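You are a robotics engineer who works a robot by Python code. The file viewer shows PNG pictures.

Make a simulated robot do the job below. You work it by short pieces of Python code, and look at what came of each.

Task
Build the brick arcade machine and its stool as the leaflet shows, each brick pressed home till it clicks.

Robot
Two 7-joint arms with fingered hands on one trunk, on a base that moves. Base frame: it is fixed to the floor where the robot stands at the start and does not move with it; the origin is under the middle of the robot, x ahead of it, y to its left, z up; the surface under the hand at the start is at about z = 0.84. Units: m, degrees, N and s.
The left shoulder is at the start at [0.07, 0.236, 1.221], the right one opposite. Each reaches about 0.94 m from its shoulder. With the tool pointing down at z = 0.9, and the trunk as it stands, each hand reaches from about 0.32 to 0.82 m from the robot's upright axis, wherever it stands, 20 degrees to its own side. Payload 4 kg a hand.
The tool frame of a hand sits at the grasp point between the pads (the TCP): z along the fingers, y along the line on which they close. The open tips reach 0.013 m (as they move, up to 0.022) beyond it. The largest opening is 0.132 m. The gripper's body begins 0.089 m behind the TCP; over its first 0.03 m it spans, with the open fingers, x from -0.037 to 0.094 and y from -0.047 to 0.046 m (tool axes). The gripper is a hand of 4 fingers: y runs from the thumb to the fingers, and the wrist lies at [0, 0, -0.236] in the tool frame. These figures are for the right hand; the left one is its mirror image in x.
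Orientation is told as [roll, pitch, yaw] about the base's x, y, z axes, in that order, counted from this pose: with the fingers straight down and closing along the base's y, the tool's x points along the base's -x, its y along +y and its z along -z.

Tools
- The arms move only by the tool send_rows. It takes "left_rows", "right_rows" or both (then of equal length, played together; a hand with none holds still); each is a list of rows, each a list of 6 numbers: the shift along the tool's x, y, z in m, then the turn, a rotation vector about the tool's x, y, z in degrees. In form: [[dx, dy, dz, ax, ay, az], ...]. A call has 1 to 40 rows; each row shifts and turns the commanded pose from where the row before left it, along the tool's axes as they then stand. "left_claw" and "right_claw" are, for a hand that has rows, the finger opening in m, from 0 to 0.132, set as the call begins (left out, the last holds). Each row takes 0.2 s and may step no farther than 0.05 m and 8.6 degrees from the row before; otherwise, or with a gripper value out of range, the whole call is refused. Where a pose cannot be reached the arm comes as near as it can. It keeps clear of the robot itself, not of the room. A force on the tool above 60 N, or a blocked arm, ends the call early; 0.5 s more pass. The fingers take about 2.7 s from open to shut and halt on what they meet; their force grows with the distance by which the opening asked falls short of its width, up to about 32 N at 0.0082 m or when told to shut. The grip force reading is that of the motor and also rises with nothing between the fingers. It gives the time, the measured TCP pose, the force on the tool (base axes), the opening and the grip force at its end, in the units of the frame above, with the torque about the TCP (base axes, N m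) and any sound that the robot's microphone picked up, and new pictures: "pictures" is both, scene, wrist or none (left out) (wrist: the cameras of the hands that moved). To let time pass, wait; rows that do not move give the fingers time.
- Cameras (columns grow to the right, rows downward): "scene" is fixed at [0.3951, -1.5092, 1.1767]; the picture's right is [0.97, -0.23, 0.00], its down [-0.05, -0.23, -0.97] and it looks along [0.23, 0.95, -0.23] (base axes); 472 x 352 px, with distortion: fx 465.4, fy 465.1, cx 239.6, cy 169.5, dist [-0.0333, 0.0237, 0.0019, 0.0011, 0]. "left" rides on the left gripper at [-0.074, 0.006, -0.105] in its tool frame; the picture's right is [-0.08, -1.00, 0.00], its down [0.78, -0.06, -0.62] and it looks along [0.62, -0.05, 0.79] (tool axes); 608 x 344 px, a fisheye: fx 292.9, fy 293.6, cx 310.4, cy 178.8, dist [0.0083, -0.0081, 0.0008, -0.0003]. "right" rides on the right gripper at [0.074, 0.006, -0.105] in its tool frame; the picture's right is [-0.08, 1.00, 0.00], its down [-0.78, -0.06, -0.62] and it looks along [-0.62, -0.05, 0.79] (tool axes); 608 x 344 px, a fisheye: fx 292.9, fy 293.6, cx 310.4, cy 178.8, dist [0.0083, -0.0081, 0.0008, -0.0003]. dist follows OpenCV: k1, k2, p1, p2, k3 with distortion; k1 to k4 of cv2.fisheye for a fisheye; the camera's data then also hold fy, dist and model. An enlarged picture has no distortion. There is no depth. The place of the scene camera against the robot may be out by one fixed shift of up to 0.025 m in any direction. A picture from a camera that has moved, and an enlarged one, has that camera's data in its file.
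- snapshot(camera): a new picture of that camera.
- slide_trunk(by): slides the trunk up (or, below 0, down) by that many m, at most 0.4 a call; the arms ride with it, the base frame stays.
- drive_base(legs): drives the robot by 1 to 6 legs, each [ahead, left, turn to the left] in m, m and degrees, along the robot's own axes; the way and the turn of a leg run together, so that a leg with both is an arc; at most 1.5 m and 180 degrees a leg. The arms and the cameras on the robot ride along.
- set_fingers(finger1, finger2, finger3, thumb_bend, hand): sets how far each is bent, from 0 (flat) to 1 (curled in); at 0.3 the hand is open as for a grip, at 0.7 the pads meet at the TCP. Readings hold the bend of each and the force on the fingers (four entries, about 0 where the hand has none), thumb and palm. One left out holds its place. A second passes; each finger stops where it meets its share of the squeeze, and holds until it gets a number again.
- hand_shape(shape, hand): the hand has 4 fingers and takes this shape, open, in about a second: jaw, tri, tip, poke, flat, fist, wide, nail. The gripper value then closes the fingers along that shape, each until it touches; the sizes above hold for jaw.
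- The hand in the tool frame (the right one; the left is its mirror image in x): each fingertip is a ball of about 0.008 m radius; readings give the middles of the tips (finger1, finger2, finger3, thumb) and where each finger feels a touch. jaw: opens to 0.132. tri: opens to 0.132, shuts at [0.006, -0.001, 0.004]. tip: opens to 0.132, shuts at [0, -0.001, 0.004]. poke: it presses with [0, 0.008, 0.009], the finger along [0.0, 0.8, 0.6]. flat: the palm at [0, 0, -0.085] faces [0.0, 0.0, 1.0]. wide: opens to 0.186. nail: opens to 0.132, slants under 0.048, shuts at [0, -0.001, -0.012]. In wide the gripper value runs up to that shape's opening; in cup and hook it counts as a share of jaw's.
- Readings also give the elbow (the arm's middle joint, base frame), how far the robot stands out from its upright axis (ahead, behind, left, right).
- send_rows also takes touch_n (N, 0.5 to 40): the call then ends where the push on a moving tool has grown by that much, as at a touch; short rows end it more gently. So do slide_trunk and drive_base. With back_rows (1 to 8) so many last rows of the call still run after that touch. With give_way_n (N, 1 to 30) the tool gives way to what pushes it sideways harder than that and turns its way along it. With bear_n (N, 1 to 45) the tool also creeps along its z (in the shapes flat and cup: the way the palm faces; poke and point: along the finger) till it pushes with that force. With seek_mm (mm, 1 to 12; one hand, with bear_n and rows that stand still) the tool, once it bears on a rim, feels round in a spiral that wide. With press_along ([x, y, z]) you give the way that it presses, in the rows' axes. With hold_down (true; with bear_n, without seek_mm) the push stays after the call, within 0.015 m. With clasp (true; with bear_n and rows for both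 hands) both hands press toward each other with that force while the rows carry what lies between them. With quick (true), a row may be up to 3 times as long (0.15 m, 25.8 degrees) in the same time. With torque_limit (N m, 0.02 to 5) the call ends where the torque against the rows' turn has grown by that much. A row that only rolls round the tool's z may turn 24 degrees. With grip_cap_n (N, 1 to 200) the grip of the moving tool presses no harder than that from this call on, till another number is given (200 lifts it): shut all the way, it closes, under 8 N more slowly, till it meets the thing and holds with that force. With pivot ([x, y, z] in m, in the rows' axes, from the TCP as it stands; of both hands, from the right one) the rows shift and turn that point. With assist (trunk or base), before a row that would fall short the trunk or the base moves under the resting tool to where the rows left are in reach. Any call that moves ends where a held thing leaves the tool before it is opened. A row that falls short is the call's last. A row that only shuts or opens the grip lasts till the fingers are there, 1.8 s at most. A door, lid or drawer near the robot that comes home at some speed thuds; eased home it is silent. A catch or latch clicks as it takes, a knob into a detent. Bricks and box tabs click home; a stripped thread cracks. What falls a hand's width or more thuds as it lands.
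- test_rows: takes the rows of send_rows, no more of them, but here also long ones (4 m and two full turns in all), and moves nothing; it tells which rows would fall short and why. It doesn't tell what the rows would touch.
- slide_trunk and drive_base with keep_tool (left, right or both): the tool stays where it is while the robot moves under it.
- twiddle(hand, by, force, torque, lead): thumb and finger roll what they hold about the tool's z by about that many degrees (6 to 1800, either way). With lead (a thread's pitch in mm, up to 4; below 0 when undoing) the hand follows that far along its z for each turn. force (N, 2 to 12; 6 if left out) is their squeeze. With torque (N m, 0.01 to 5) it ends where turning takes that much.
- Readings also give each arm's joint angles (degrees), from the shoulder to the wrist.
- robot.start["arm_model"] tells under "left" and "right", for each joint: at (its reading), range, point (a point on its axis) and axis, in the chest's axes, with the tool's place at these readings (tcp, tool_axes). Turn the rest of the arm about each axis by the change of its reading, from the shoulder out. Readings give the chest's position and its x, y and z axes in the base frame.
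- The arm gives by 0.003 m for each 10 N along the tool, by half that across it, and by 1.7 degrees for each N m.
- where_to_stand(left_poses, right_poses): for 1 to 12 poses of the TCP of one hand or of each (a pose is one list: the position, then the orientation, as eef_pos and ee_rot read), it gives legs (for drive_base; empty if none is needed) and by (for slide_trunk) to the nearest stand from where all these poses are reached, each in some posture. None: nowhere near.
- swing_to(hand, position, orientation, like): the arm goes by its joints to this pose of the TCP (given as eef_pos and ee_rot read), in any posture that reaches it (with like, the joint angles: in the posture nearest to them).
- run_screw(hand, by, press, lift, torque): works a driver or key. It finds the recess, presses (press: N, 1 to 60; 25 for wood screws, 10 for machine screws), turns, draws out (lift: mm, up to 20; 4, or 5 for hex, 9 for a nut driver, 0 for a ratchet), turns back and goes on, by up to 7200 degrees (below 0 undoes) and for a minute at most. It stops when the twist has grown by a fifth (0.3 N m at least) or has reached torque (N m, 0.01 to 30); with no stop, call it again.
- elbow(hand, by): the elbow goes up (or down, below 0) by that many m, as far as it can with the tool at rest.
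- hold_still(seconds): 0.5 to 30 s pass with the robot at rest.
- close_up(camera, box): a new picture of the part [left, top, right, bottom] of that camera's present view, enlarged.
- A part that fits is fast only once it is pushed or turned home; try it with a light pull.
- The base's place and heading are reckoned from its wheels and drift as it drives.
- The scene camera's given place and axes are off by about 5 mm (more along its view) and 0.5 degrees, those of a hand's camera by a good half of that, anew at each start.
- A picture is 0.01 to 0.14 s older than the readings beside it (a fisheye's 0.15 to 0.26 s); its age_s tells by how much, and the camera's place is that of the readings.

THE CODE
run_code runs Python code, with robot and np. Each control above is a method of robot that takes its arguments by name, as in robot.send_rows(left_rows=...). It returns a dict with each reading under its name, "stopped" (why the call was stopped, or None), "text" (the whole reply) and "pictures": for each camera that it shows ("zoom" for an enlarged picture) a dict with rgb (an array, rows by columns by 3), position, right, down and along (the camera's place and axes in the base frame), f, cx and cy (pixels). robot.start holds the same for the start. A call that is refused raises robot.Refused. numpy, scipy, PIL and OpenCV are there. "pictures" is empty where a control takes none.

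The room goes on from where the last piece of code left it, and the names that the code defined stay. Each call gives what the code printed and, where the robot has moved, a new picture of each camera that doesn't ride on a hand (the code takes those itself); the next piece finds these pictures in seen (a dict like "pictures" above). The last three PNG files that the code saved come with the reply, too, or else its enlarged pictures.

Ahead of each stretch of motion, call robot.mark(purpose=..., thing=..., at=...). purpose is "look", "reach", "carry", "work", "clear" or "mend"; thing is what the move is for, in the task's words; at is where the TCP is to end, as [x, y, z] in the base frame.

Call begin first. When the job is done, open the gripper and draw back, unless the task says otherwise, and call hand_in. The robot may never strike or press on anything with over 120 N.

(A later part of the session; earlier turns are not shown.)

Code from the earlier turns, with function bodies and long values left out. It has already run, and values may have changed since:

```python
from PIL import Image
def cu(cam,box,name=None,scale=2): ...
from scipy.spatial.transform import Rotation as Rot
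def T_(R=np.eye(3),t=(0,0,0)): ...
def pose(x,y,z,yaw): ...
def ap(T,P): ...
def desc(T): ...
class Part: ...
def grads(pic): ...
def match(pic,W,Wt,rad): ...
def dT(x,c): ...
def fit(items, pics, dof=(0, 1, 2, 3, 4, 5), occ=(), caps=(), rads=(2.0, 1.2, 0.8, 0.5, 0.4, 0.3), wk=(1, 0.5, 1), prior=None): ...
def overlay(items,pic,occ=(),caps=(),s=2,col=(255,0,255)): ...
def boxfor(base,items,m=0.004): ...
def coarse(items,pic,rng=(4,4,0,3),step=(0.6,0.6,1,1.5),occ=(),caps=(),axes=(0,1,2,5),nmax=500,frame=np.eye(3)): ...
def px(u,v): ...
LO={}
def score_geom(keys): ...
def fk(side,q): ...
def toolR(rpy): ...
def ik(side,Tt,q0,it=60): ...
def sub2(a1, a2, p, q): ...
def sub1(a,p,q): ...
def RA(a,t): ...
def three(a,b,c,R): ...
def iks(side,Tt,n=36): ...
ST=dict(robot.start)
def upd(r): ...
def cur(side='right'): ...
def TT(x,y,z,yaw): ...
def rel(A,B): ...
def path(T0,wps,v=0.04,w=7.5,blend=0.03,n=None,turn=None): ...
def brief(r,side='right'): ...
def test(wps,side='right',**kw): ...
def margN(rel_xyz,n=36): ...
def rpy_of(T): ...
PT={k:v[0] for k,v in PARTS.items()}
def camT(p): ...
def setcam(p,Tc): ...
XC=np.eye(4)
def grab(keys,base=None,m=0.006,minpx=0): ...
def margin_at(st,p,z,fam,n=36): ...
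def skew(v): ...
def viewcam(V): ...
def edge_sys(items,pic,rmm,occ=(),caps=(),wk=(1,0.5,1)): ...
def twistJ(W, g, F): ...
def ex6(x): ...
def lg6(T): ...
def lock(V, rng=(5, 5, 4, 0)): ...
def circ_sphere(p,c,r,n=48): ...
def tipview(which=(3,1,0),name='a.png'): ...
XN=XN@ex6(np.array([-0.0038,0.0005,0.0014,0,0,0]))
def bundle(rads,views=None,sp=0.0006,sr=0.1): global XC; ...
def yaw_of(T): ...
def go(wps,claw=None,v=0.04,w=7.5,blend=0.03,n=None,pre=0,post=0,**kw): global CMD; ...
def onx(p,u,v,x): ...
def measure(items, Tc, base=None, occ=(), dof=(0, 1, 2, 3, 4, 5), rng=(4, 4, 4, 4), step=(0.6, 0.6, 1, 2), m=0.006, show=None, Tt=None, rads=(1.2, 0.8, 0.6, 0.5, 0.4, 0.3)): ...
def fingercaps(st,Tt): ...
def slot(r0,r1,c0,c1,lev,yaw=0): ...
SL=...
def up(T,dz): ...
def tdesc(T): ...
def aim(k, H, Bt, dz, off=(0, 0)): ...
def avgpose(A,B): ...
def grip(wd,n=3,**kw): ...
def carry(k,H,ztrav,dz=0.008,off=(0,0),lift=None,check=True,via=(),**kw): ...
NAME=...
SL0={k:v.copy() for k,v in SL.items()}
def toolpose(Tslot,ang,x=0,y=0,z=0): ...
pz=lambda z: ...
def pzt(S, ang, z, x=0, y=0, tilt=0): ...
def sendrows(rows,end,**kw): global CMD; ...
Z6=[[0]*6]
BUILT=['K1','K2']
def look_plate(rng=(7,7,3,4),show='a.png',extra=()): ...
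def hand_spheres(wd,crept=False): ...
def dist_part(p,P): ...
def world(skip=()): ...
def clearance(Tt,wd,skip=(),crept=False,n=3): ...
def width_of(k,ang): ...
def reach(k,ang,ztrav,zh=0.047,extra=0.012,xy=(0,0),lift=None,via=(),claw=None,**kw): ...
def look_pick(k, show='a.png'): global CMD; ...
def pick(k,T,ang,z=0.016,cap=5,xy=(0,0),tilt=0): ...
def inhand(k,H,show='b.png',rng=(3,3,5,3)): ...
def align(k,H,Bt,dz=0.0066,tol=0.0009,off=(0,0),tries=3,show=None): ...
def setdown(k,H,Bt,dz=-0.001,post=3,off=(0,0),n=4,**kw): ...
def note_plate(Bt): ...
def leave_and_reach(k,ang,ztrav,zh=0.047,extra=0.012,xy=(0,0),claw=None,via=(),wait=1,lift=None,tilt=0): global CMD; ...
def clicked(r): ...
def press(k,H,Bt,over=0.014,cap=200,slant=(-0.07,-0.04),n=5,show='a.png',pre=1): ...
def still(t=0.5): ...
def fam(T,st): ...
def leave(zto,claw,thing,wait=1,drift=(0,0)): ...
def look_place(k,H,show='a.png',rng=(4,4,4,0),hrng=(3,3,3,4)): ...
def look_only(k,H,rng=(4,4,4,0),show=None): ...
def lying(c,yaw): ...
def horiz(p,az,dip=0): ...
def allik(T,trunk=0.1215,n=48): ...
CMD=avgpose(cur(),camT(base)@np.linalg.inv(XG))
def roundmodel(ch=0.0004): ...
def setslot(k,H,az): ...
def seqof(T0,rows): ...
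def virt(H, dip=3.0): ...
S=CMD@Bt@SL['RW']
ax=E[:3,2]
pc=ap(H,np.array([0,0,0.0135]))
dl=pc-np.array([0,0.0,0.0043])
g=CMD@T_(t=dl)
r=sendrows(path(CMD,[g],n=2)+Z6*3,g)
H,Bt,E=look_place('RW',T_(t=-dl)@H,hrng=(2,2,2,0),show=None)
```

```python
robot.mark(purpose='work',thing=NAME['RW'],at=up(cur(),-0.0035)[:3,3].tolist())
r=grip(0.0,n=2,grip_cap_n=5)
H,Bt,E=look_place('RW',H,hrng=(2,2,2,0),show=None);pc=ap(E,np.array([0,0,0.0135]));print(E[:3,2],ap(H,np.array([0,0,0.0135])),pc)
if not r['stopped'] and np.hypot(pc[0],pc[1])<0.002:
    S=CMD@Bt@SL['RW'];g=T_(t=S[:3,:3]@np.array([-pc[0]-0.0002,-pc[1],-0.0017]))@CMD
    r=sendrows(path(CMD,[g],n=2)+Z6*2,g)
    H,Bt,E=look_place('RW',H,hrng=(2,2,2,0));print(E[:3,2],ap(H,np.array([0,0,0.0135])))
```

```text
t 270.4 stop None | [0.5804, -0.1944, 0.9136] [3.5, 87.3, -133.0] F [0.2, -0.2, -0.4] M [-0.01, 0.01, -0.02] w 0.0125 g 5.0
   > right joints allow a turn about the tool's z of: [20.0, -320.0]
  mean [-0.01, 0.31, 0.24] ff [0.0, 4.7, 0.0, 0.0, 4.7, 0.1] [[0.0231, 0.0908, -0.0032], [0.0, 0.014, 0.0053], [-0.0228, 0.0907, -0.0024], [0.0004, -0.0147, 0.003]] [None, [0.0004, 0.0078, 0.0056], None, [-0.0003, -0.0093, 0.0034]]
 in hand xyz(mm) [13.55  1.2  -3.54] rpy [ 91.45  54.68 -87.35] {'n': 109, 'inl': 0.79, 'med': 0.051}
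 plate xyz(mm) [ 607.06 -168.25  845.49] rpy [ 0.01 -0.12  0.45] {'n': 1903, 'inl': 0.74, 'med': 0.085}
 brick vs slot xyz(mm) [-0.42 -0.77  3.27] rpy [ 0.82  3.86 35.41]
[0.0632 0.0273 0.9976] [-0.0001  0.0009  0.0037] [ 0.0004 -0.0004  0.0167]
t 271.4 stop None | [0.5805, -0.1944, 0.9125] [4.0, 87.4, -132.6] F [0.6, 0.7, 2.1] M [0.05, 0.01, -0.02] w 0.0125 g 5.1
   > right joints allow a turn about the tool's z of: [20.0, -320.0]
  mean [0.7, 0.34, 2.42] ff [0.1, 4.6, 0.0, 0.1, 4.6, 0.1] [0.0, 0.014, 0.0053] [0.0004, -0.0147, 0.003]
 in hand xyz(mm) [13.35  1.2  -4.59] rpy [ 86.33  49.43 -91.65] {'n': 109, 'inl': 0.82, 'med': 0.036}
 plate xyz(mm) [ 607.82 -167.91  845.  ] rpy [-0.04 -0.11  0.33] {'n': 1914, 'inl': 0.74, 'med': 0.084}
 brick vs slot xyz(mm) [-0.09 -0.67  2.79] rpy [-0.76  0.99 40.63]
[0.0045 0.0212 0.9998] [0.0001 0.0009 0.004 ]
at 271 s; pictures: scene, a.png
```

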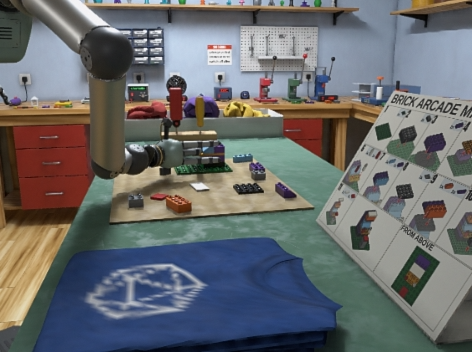

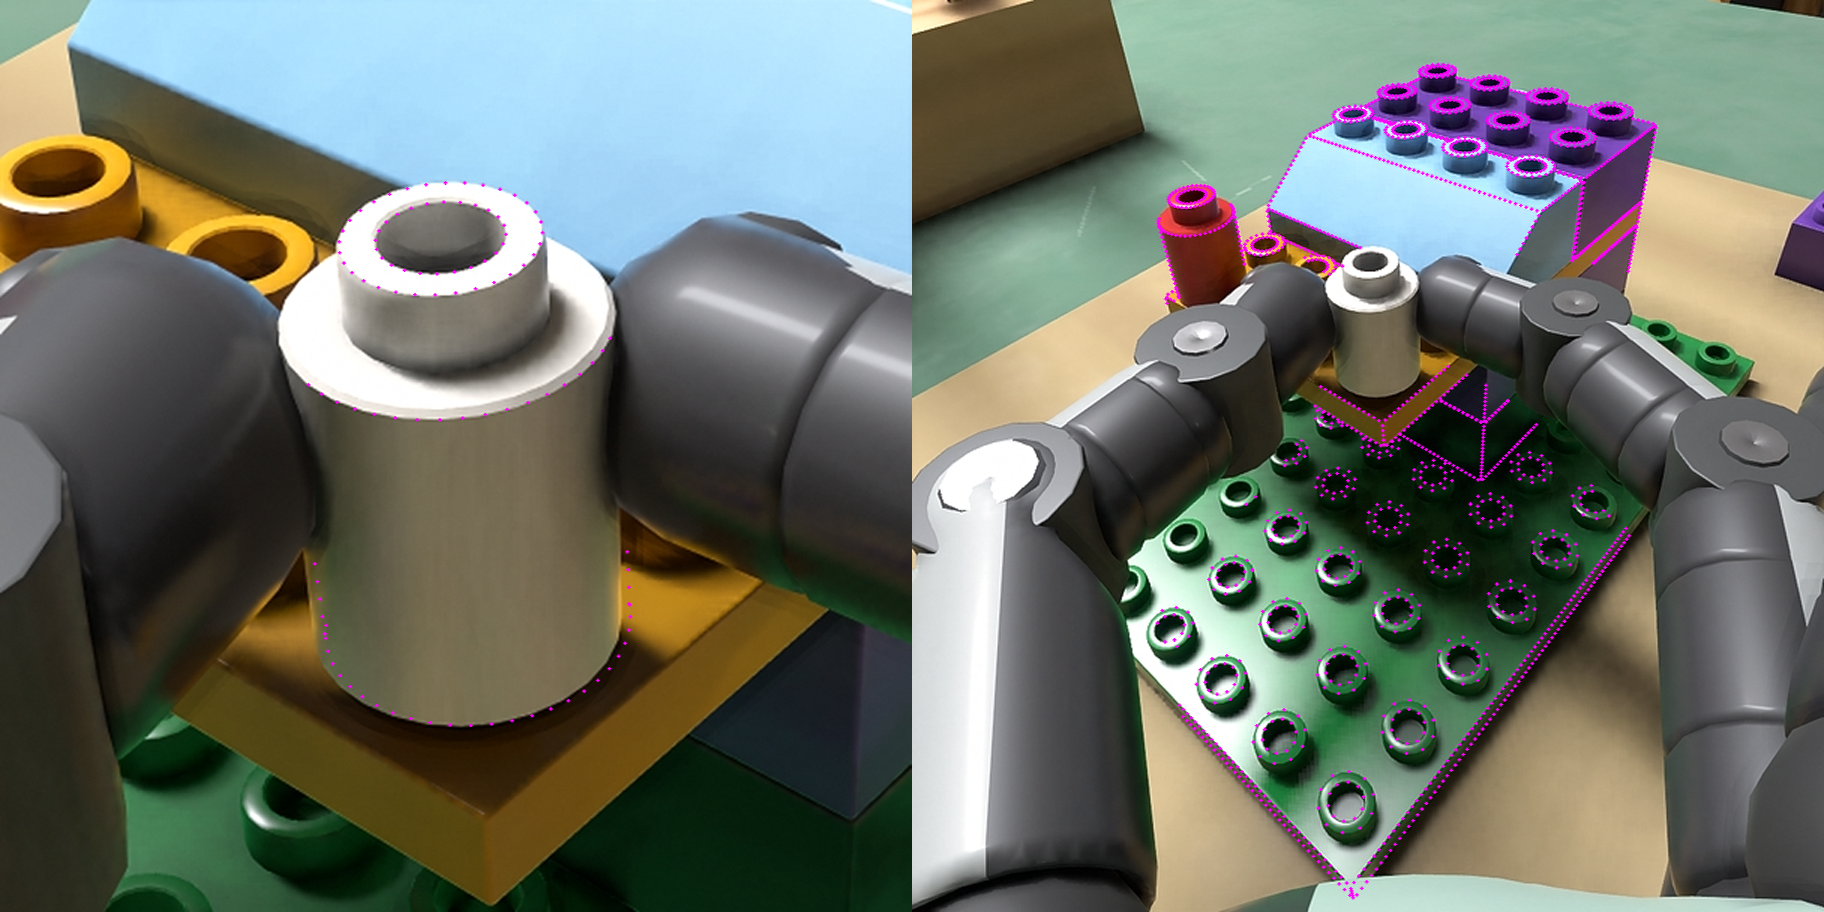

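```python
g=up(CMD,-0.0068)
r=sendrows(Z6+path(CMD,[g],n=4)+Z6*2,g,grip_cap_n=14)
H,Bt,E=look_place('RW',H,hrng=(2,2,3,0));print(E[:3,2],ap(H,np.array([0,0,0.0135])))
cu('scene',[100,90,240,200],'b.png',1.5)
```

```text
t 272.9 stop None | [0.5812, -0.1938, 0.9083] [6.3, 87.8, -130.3] F [1.0, -0.8, 8.3] M [0.04, -0.05, 0.0] w 0.012 g 14.2
   > right joints allow a turn about the tool's z of: [20.0, -320.0]
   > heard: click
  mean [0.75, -1.13, 9.02] ff [0.0, 13.1, 0.0, 0.0, 12.0, 0.0] [0.0003, 0.0135, 0.0045] [-0.0003, -0.014, 0.0031]
 in hand xyz(mm) [12.58  1.05 -3.96] rpy [ 87.91  28.05 -90.56] {'n': 105, 'inl': 0.96, 'med': 0.03}
 plate xyz(mm) [ 608.51 -167.59  844.49] rpy [ 0.05 -0.21  0.39] {'n': 1941, 'inl': 0.71, 'med': 0.092}
 brick vs slot xyz(mm) [-0.29 -0.3   0.  ] rpy [ 0.2   0.74 61.96]
[0.0092 0.0098 0.9999] [0.0009 0.0009 0.0035]
at 273 s; pictures: scene, a.png, b.png
```

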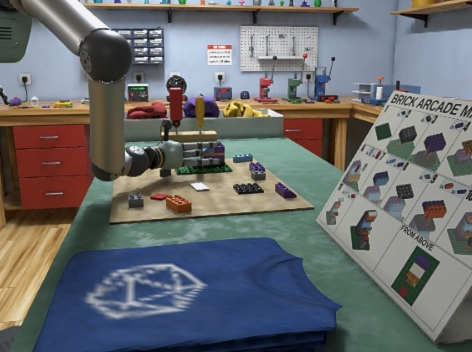

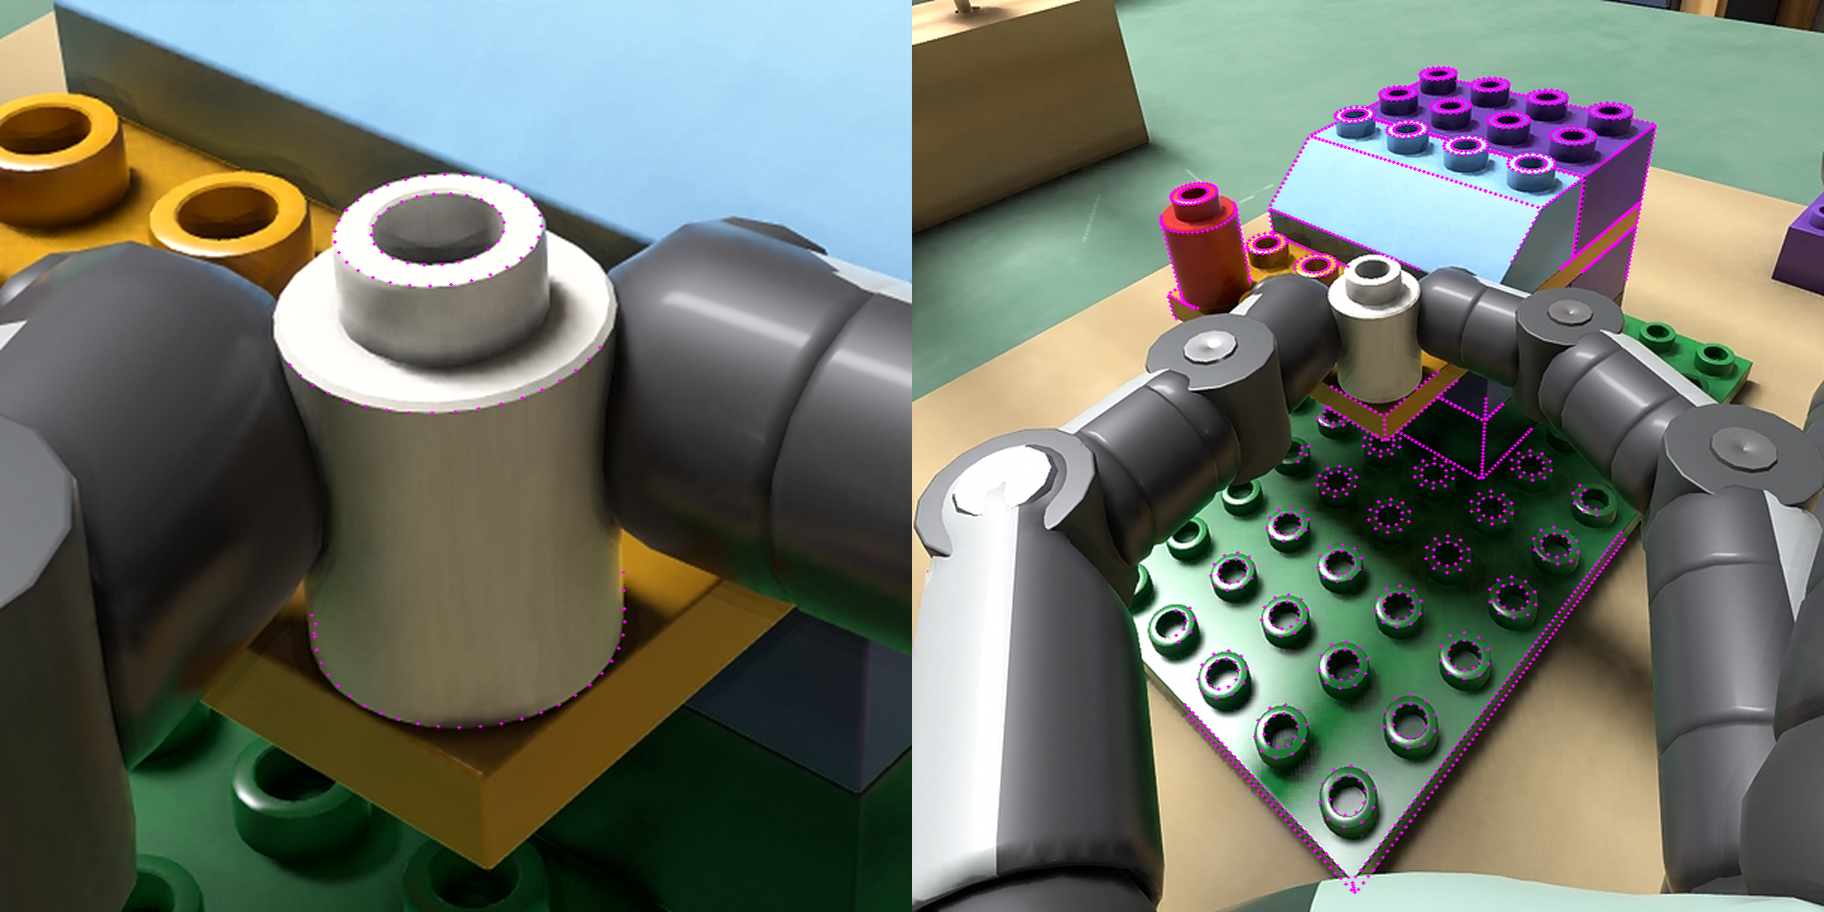

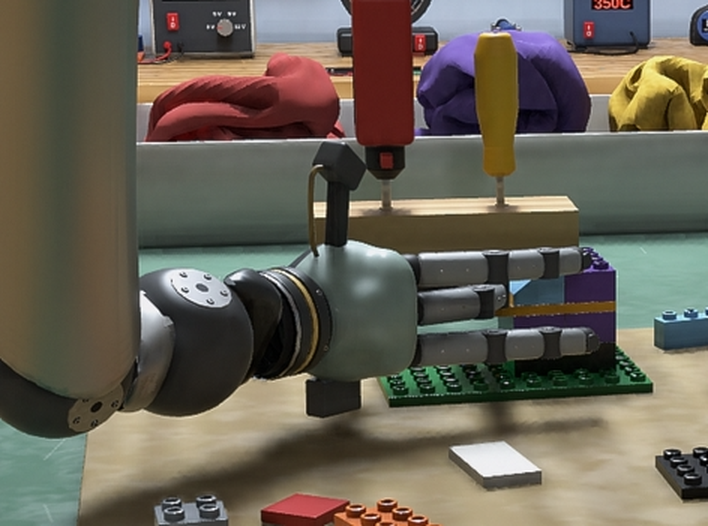

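```python
note_plate(Bt);BUILT.append('RW');SL['RW']=SL0['RW'].copy()
un=cur();dz=un[2,3]-CMD[2,3]-0.0005;un=up(CMD,dz);print(dz)
b=up(un@T_(t=(0,0,-0.025)),0.012)
rows=path(CMD,[un],n=2)+Z6*2+path(un,[b],n=2)
T=pzt(LO['B1'],0,0.05)
W=[horiz((0.565,-0.25,0.945),58,20),horiz((0.61,-0.27,0.955),88,55),horiz((0.70,-0.21,0.965),103,88),up(T,0.055),T]
r2=path(b,W,v=0.035,w=8.0);print(len(r2),min(clearance(X_,0.076,n=1)[0] for X_ in seqof(b,r2)[2:]),[clearance(X_,0.04,n=1)[0] for X_ in seqof(b,r2)[:3]])
t=robot.test_rows(right_rows=rows+r2)['text'];print(t)
print(clearance(pzt(LO['B1'],0,0.016),0.076,skip=('B1',)))
if t.startswith('every'):
    robot.mark(purpose='clear',thing=NAME['RW'],at=b[:3,3].tolist())
    r=sendrows(rows,b,right_claw=0.023)
    if not r['stopped']:
        robot.mark(purpose='reach',thing=NAME['B1'],at=pzt(LO['B1'],0,0.016)[:3,3].tolist())
        r=sendrows(r2+Z6*3,T,right_claw=0.075);print(r['right_joint angles'])
        Tp=look_pick('B1')
```

```text
0.002446720862133101
19 (17.1, 'P3', 'thumb') [(24.3, 'RW', 'thumb'), (31.3, 'RW', 'thumb'), (40.1, 'RW', 'thumb')]
every row is in reach
right fingertips at the last pose, as now bent (base frame): [[0.818, -0.066, 0.892], [0.76, -0.104, 0.891], [0.838, -0.109, 0.897], [0.734, -0.11, 0.893]]
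[(5.3, 'BP', 'thumb'), (12.2, 'P3', 'thumb'), (14.4, 'Y1', 'thumb')]
t 274.7 stop None | [0.5636, -0.212, 0.9198] [3.4, 87.3, -133.1] F [-1.1, -0.8, 0.3] M [-0.02, -0.04, 0.03] w 0.0231 g 0.1
   > right joints allow a turn about the tool's z of: [20.0, -320.0]
  mean None ff [0.0, 0.0, 0.0, 0.0, 0.0, 0.1] [0.0005, 0.0187, 0.005] [-0.0002, -0.0214, 0.0026]
t 279.3 stop None | [0.7464, -0.1058, 0.8962] [0.1, 0.3, -76.5] F [0.7, 0.5, -0.6] M [0.02, -0.02, 0.03] w 0.0738 g 0.1
   > right joints allow a turn about the tool's z of: [60.0, -320.0]
  mean [0.3, -0.06, -0.36] ff [0.0, 0.0, 0.0, 0.1, 0.0, 0.0] [0.0009, 0.0445, 0.005] [-0.001, -0.0467, 0.0035]
[83.8, 28.2, -110.8, 43.8, -68.9, 12.9, 126.2]
 part xyz(mm) [ 748.01 -104.64  846.29] rpy [  0.     0.   -76.22] {'n': 373, 'inl': 1.0, 'med': 0.032} moved [ 0.5  1.3 -0. ]
at 279 s; pictures: scene, a.png
```

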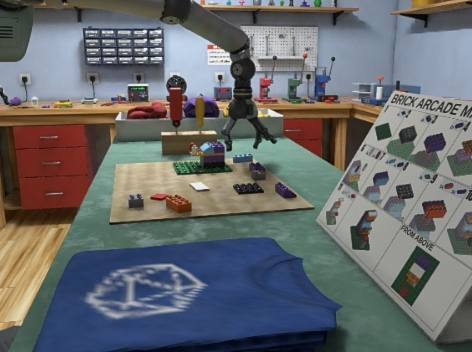

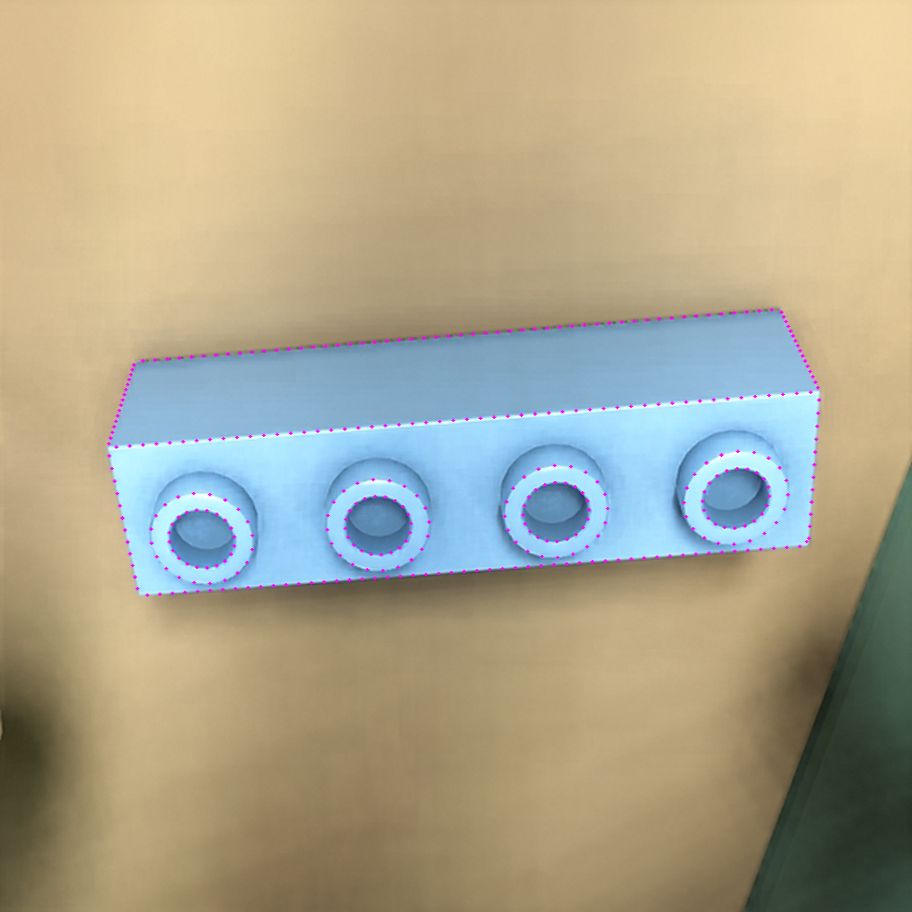

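```python
def pick(k,T,ang,z=0.016,cap=5,xy=(0,0),tilt=0,n=3):
    g=pzt(T,ang,z,xy[0],xy[1],tilt)
    go([g],v=0.013)
    r=grip(0.0,n=n,grip_cap_n=cap)
    return np.linalg.inv(CMD)@T
LO['B1']=Tp
H=pick('B1',Tp,0,z=0.0165,cap=4)
H=inhand('B1',H,show=None)
r=carry('B1',H,0.957,dz=0.011,lift=0.945,v=0.035)
H,Bt,E=look_place('B1',H,rng=(6,6,4,0))
```

```text
t 280.7 stop None | [0.7477, -0.1044, 0.8613] [-0.1, -0.3, -76.5] F [0.4, 0.2, -0.4] M [0.0, -0.05, 0.01] w 0.0738 g 0.0
   > right joints allow a turn about the tool's z of: [70.0, -320.0]
t 282.3 stop None | [0.7476, -0.104, 0.8613] [-0.2, -0.4, -76.6] F [0.0, -0.2, 0.0] M [-0.02, -0.03, 0.03] w 0.0599 g 4.4
   > right joints allow a turn about the tool's z of: [70.0, -320.0]
  mean [0.0, -0.01, -0.05] ff [0.0, 3.8, 0.0, 0.1, 3.8, 0.0] [[0.0236, 0.0919, -0.004], [-0.0001, 0.0373, 0.0049], [-0.0229, 0.0938, -0.0045], [-0.0005, -0.0392, 0.0025]] [None, [0.0002, 0.0312, 0.005], None, [-0.0003, -0.0322, 0.0027]]
 in hand xyz(mm) [  0.01   0.03 -15.22] rpy [-0.05 -0.34  0.24] {'n': 361, 'inl': 0.99, 'med': 0.04}
t 285.5 stop stopped in row 14 (right hand): the held thing left the tool; the commanded pose is now the measured one | [0.6411, -0.1637, 0.9554] [-0.1, 0.3, -4.0] F [0.1, 0.7, 0.0] M [0.01, -0.01, 0.01] w 0.0318 g 0.0
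   > right joints allow a turn about the tool's z of: [100.0, -250.0]
   > stopped in row 14 (right hand): the held thing left the tool; the commanded pose is now the measured one
 in hand xyz(mm) [  2.73   3.37 -10.76] rpy [ 2.63 -1.88  0.32] {'n': 235, 'inl': 0.22, 'med': 0.097}
 plate xyz(mm) [ 607.17 -167.1   846.32] rpy [0.11 0.22 0.54] {'n': 2113, 'inl': 0.85, 'med': 0.059}
 brick vs slot xyz(mm) [12.51  6.4  28.03] rpy [ 2.44 -1.81 -4.22]
Traceback (most recent call last):
  File "code147", line 10, in <module>
    H,Bt,E=look_place('B1',H,rng=(6,6,4,0))
           ~~~~~~~~~~^^^^^^^^^^^^^^^^^^^^^^
  File "code116", line 12, in look_place
    assert i2['inl']>0.6 and i1['inl']>0.6,'bad fit'
           ^^^^^^^^^^^^^^^^^^^^^^^^^^^^^^^
AssertionError: bad fit
at 286 s; pictures: scene, a.png
```

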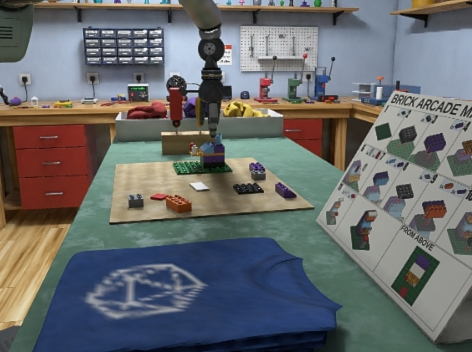

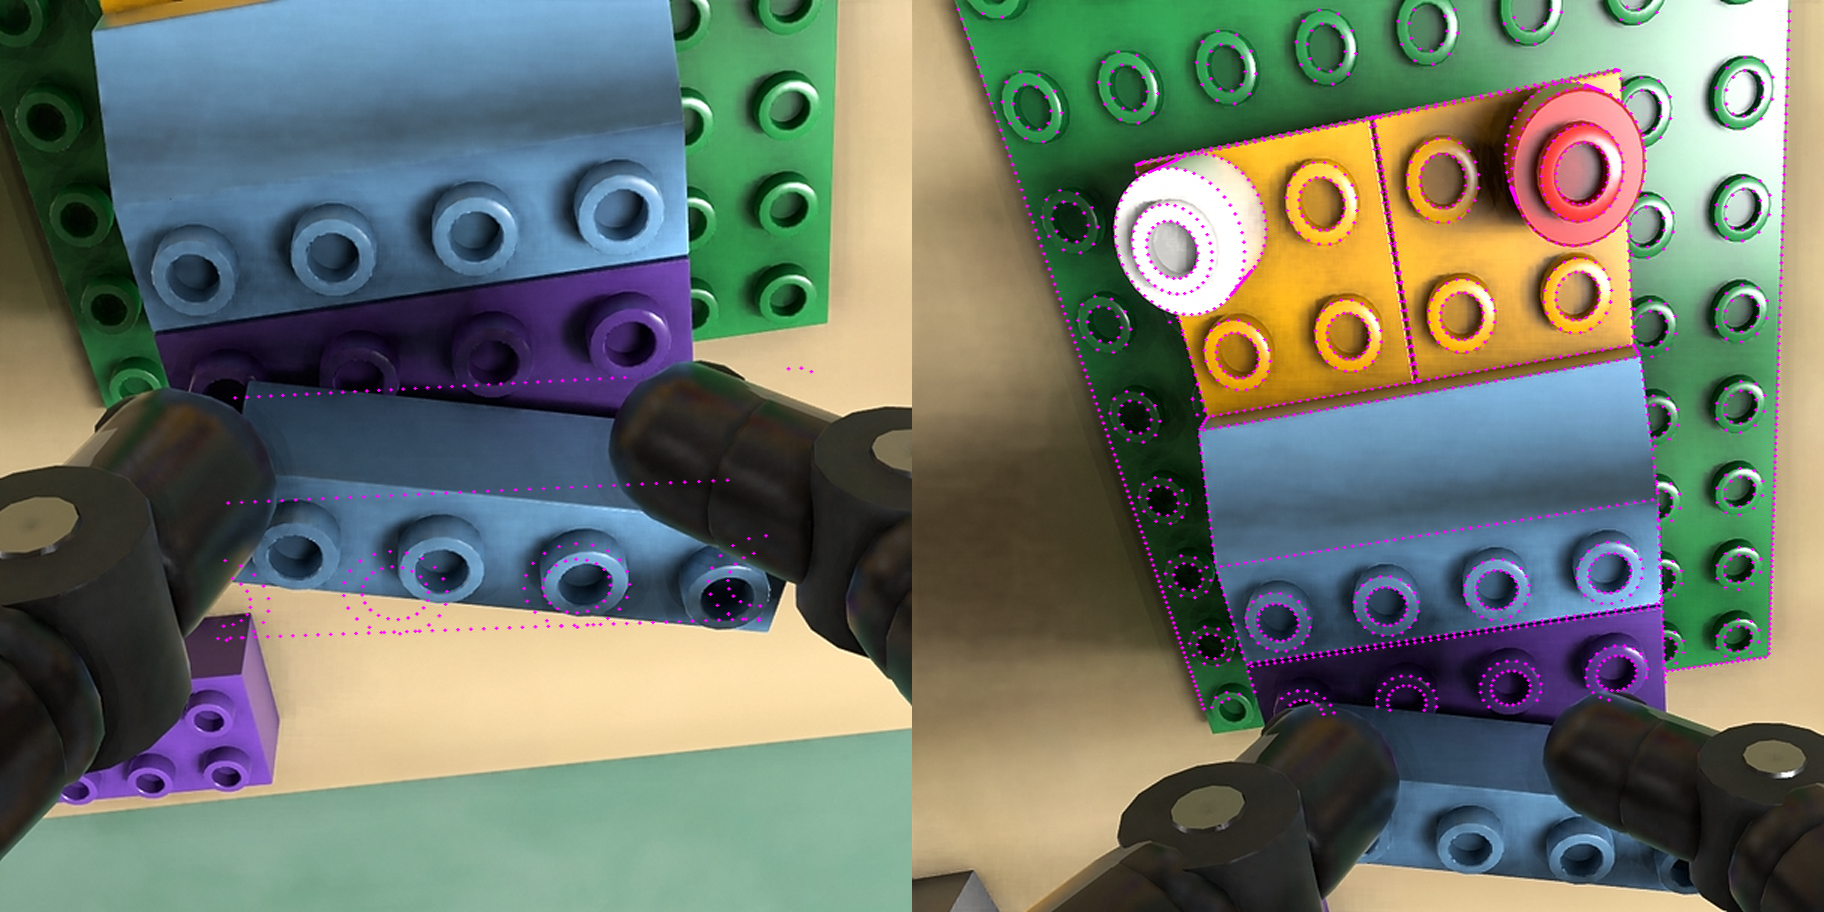

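```python
CMD=cur()
robot.mark(purpose='mend',thing=NAME['B1'],at=cur()[:3,3].tolist())
base=robot.snapshot(camera='right')['pictures']['right']
Bt=look_plate(show=None)
best=[]
for x0 in(0.052,0.056,0.06):
  for y0 in(0.004,0.010):
    T0=Bt@pose(x0,y0,0.0704+0.004,-12)
    D,i,im=measure([(PT['B1'],T0)],XN@XC,base,rng=(3,4,2,6),m=0.012);best.append((i['inl'],D@T0,im))
best.sort(key=lambda b:-b[0]);Tb=best[0][1];print([b[0] for b in best],desc(np.linalg.inv(Bt)@Tb))
Image.fromarray(best[0][2]).save('a.png')
cu('scene',[185,115,249,179],'b.png',2)
print(ST['right_gripper_width'],ST['right_fingertips'])
```

```text
plate xyz(mm) [ 607.21 -167.25  846.37] rpy [0.1  0.21 0.55] {'n': 2271, 'inl': 0.8, 'med': 0.063}
[0.6, 0.59, 0.59, 0.59, 0.35, 0.24] xyz(mm) [53.94  7.66 74.4 ] rpy [  0.43  -0.17 -15.55]
0.0318 [[0.0229, 0.1017, -0.0106], [-0.0004, 0.0225, 0.0051], [-0.0228, 0.1006, -0.0112], [0.0003, -0.0282, 0.0045]]
at 287 s; pictures: a.png, b.png
```

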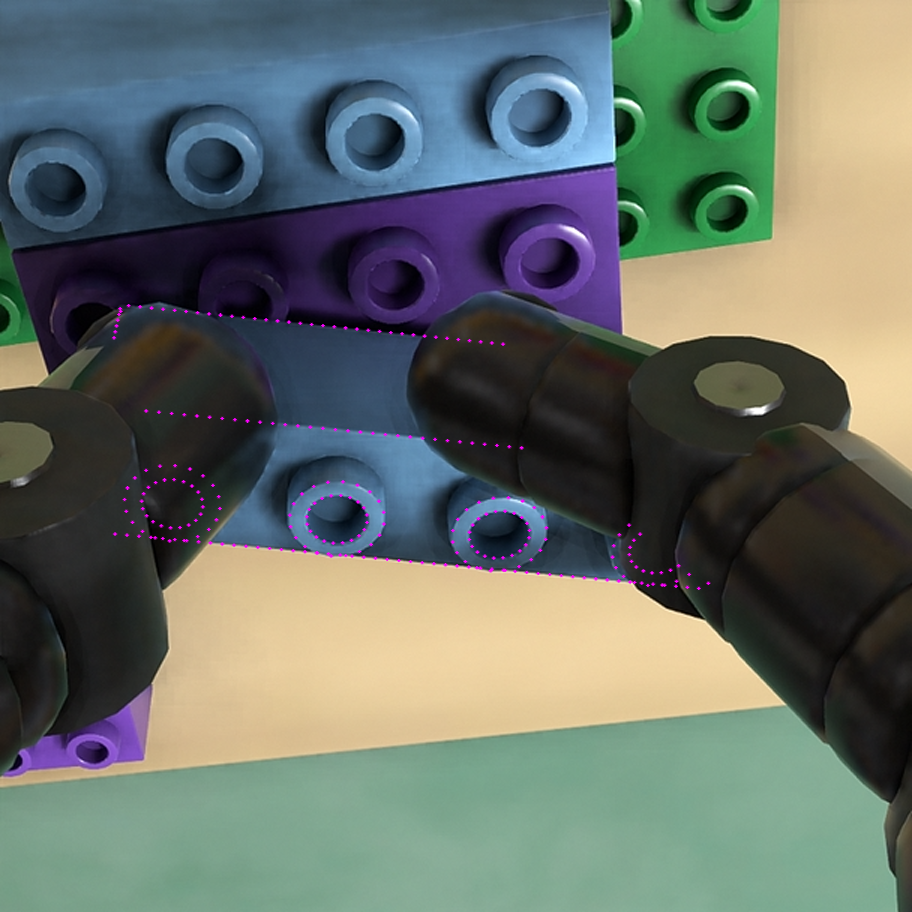

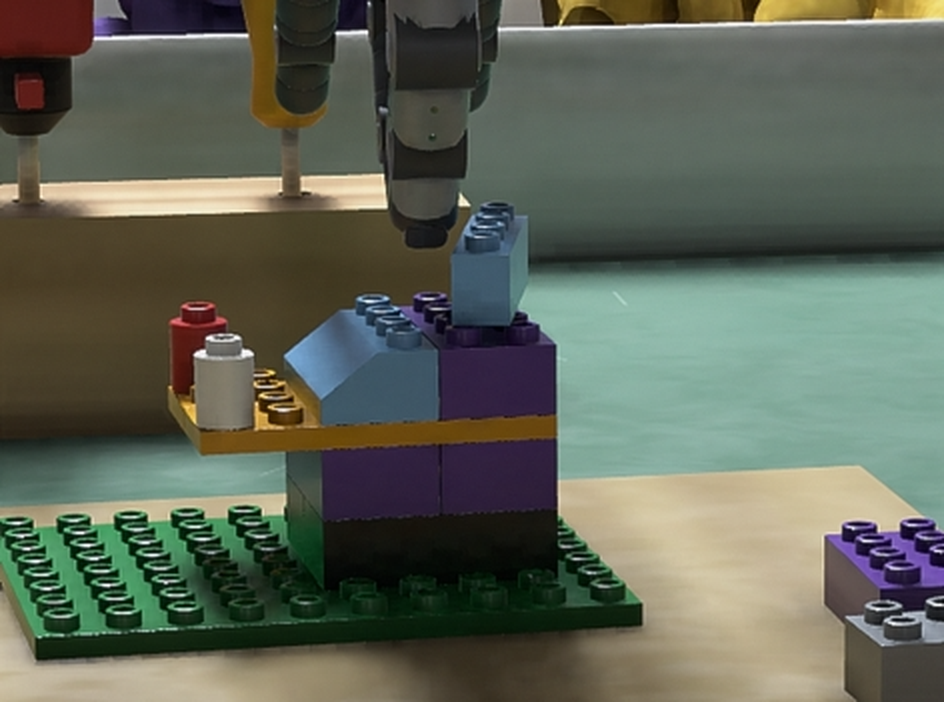

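```python
LO['B1']=CMD@Tb;LO['B1']=pose(*LO['B1'][:3,3],yaw_of(LO['B1']))
T=pzt(LO['B1'],0,0.044)
robot.mark(purpose='mend',thing=NAME['B1'],at=pzt(LO['B1'],0,0.0175)[:3,3].tolist())
a=T_(t=(-0.001,0,0.011))@CMD
print(robot.test_rows(right_rows=path(CMD,[a,T]))['text'])
r=sendrows(path(CMD,[a],n=2)+path(a,[T],n=4)+Z6*4,T,right_claw=0.076,grip_cap_n=10)
Tp=look_pick('B1');print(r['right_fingertips'])
```

```text
every row is in reach
right fingertips at the last pose, as now bent (base frame): [[0.665, -0.054, 0.976], [0.663, -0.15, 0.959], [0.71, -0.066, 0.976], [0.658, -0.171, 0.96]]
t 288.7 stop None | [0.6609, -0.159, 0.9654] [0.1, -0.2, -15.0] F [-0.7, 0.4, -0.6] M [-0.01, 0.02, 0.0] w 0.0763 g 0.1
   > right joints allow a turn about the tool's z of: [90.0, -260.0]
  mean [0.03, -0.09, -0.16] ff [0.0, 0.0, 0.1, 0.0, 0.0, 0.0] [0.0006, 0.0468, 0.0053] [0.0006, -0.0479, 0.0046]
 part xyz(mm) [ 661.96 -159.92  921.11] rpy [  0.    0.  -15.3] {'n': 373, 'inl': 0.96, 'med': 0.035} moved [ 0.6 -0.7  0.5]
[[0.0228, 0.1029, -0.0119], [0.0006, 0.0468, 0.0053], [-0.023, 0.1013, -0.0121], [0.0006, -0.0479, 0.0046]]
at 289 s; pictures: scene, a.png
```

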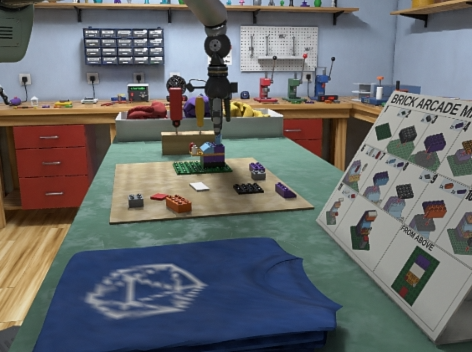

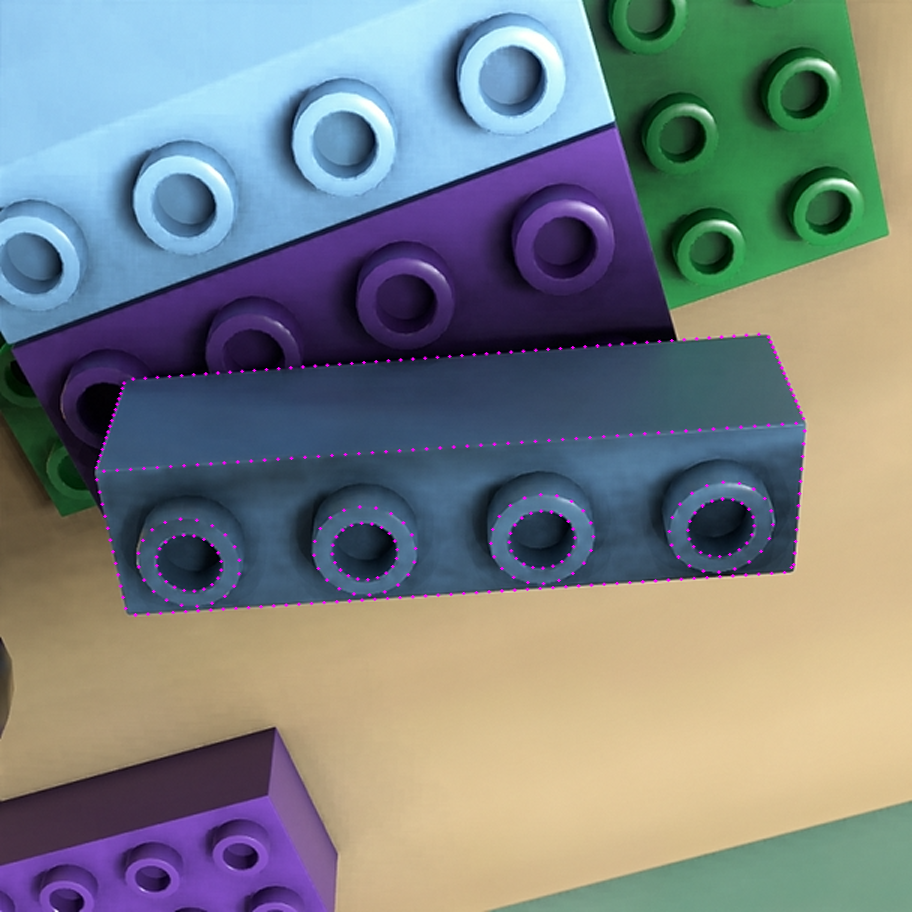

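```python
LO['B1']=Tp
H=pick('B1',Tp,0,z=0.0168,cap=7)
H=inhand('B1',H,show=None)
Bt=look_only('B1',H)[0]
goal=aim('B1',H,Bt,0.0072)
robot.mark(purpose='carry',thing=NAME['B1'],at=aim('B1',H,Bt,0)[:3,3].tolist())
r=go([up(CMD,0.006),up(goal,0.003),goal],v=0.012,blend=0.004,post=3,grip_cap_n=10)
H,Bt,E=look_place('B1',H,rng=(5,5,4,0))
```

```text
t 290.0 stop None | [0.661, -0.1598, 0.938] [0.0, -0.2, -15.1] F [0.5, -0.3, -0.8] M [-0.05, -0.02, 0.0] w 0.0763 g 0.1
   > right joints allow a turn about the tool's z of: [90.0, -260.0]
t 291.7 stop None | [0.6612, -0.1595, 0.9381] [0.1, -0.2, -15.1] F [0.0, 0.4, -0.5] M [-0.01, -0.01, 0.0] w 0.0589 g 7.7
   > right joints allow a turn about the tool's z of: [90.0, -260.0]
  mean [0.06, 0.11, -0.06] ff [0.0, 6.1, 0.0, 0.0, 6.2, 0.0] [[0.0226, 0.093, -0.0045], [0.0001, 0.0363, 0.0053], [-0.0236, 0.0936, -0.0043], [-0.0001, -0.0405, 0.004]] [None, [-0.0003, 0.0305, 0.005], None, [0.0001, -0.0326, 0.0047]]
 in hand xyz(mm) [  0.13  -0.64 -15.86] rpy [-0.09 -0.02 -0.27] {'n': 357, 'inl': 0.97, 'med': 0.032}
 plate xyz(mm) [ 607.67 -167.31  847.19] rpy [ 0.06 -0.04  0.5 ] {'n': 2081, 'inl': 0.82, 'med': 0.063}
 brick vs slot xyz(mm) [29.66  6.78  4.61] rpy [ -0.06  -0.19 -15.87]
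t 293.4 stop None | [0.6318, -0.1678, 0.9396] [-0.1, 0.0, 0.4] F [-0.5, -0.3, 1.0] M [0.03, -0.01, 0.02] w 0.0579 g 9.7
   > right joints allow a turn about the tool's z of: [100.0, -250.0]
 in hand xyz(mm) [  0.06  -0.41 -15.6 ] rpy [-0.31 -0.08 -0.23] {'n': 356, 'inl': 0.94, 'med': 0.031}
 plate xyz(mm) [ 607.12 -168.64  846.04] rpy [ 0.   -0.04  0.53] {'n': 1885, 'inl': 0.84, 'med': 0.065}
 brick vs slot xyz(mm) [0.8  0.18 7.54] rpy [-0.41 -0.04 -0.36]
at 293 s; pictures: scene, a.png
```

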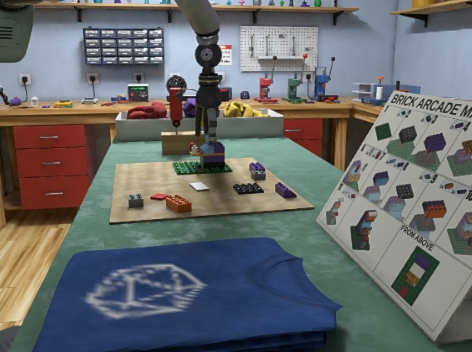

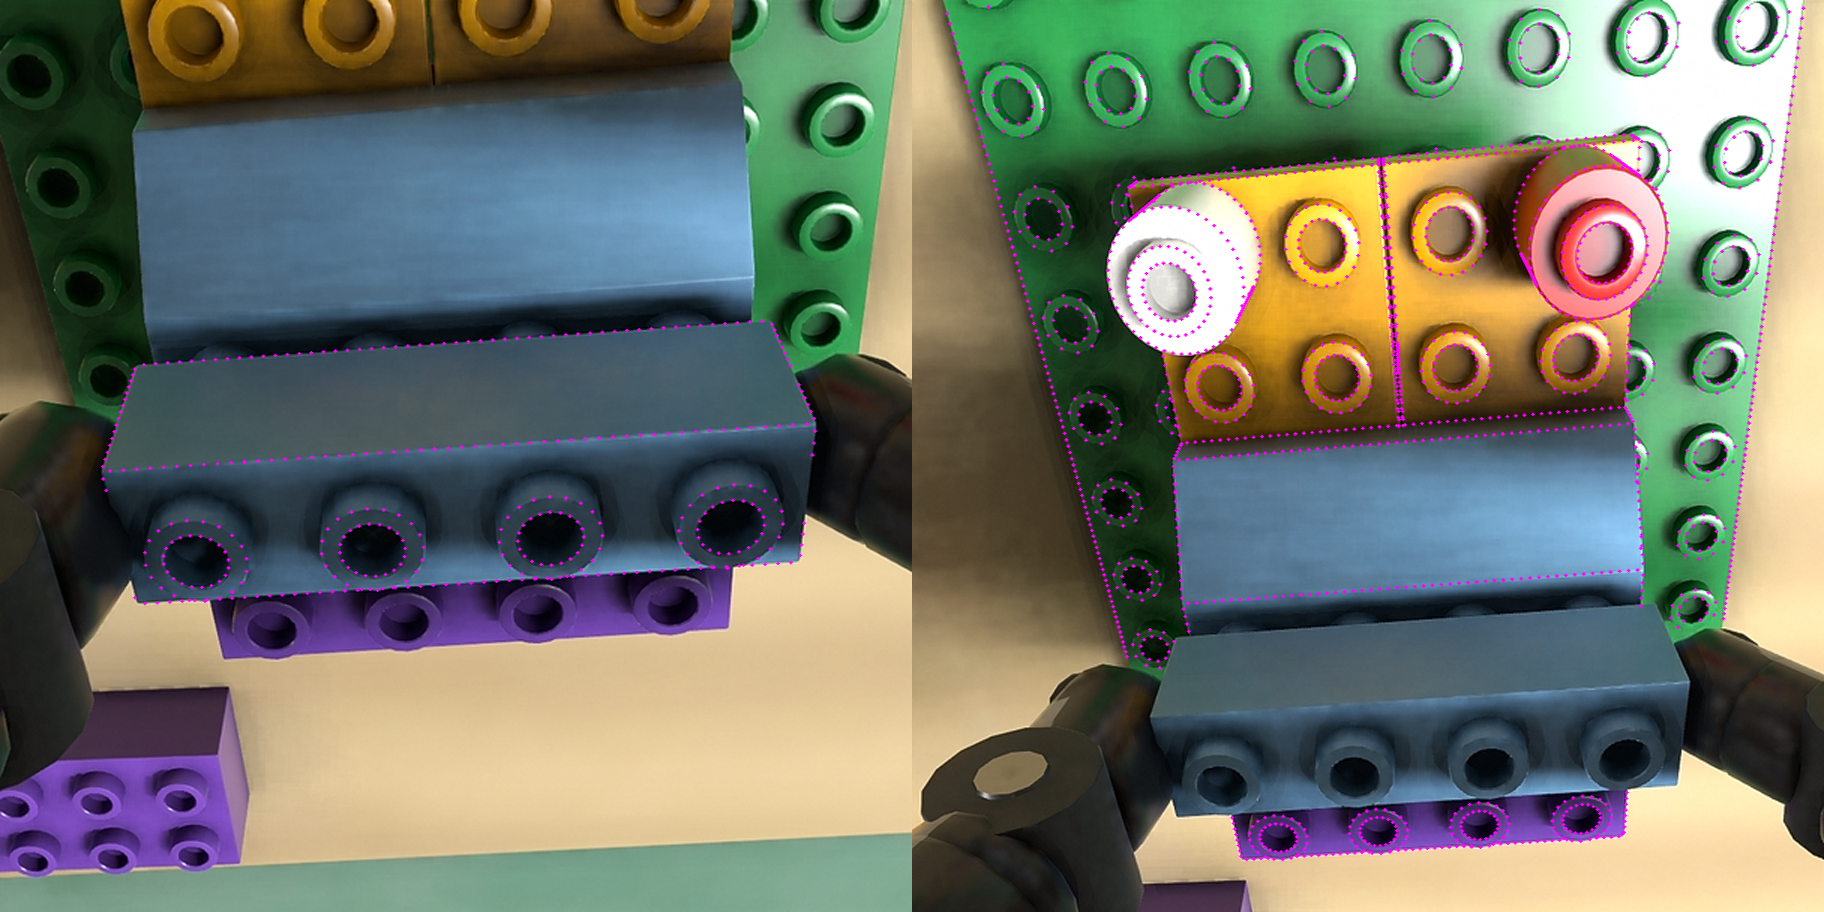

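```python
r=setdown('B1',H,Bt,dz=0.0005)
H,Bt,E=look_place('B1',H,hrng=(1.5,1.5,3,2),show=None)
ang=Rot.from_matrix(E[:3,:3]).as_rotvec(degrees=True);print(ang)
if np.hypot(E[0,3],E[1,3])<0.0006 and np.abs(ang).max()<1.6:
    r,H,Bt,E=press('B1',H,Bt,over=0.0105,cap=25,show=None,slant=(-0.05,-0.02))
cu('scene',[170,110,249,184],'b.png',1.2)
```

```text
t 294.9 stop None | [0.6319, -0.1676, 0.9347] [0.3, 0.0, 0.8] F [-0.1, -0.4, 4.3] M [-0.02, 0.01, -0.02] w 0.0579 g 9.9
   > right joints allow a turn about the tool's z of: [100.0, -250.0]
  mean [-0.01, -0.65, 3.66] ff [0.0, 9.4, 0.0, 0.1, 10.1, 0.1] [0.0001, 0.0363, 0.0053] [-0.0005, -0.0399, 0.0034]
 in hand xyz(mm) [  0.13  -0.43 -15.17] rpy [-0.32 -0.42 -0.29] {'n': 354, 'inl': 0.94, 'med': 0.034}
 plate xyz(mm) [ 607.9  -168.11  845.94] rpy [-0.03  0.05  0.43] {'n': 1875, 'inl': 0.85, 'med': 0.064}
 brick vs slot xyz(mm) [ 0.08 -0.05  3.21] rpy [ 0.01 -0.46  0.08]
[ 0.0118 -0.461   0.081 ]
t 296.6 stop None | [0.6317, -0.1677, 0.9294] [0.3, 0.1, 0.8] F [0.6, -2.8, 16.2] M [-0.11, -0.02, -0.03] w 0.0569 g 25.1
   > right joints allow a turn about the tool's z of: [100.0, -250.0]
   > heard: click
  mean [1.3, -2.61, 16.07] ff [0.0, 24.0, 0.0, 0.0, 26.6, 0.0] [-0.0002, 0.0343, 0.0053] [0.0001, -0.0393, 0.0031]
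 in hand xyz(mm) [  0.17  -0.56 -13.8 ] rpy [-0.2  -0.23 -0.25] {'n': 345, 'inl': 0.9, 'med': 0.038}
 plate xyz(mm) [ 607.68 -168.35  845.3 ] rpy [0.06 0.1  0.49] {'n': 1879, 'inl': 0.85, 'med': 0.065}
 brick vs slot xyz(mm) [ 0.04  0.03 -0.06] rpy [ 0.04 -0.23  0.06]
at 297 s; pictures: scene, b.png
```

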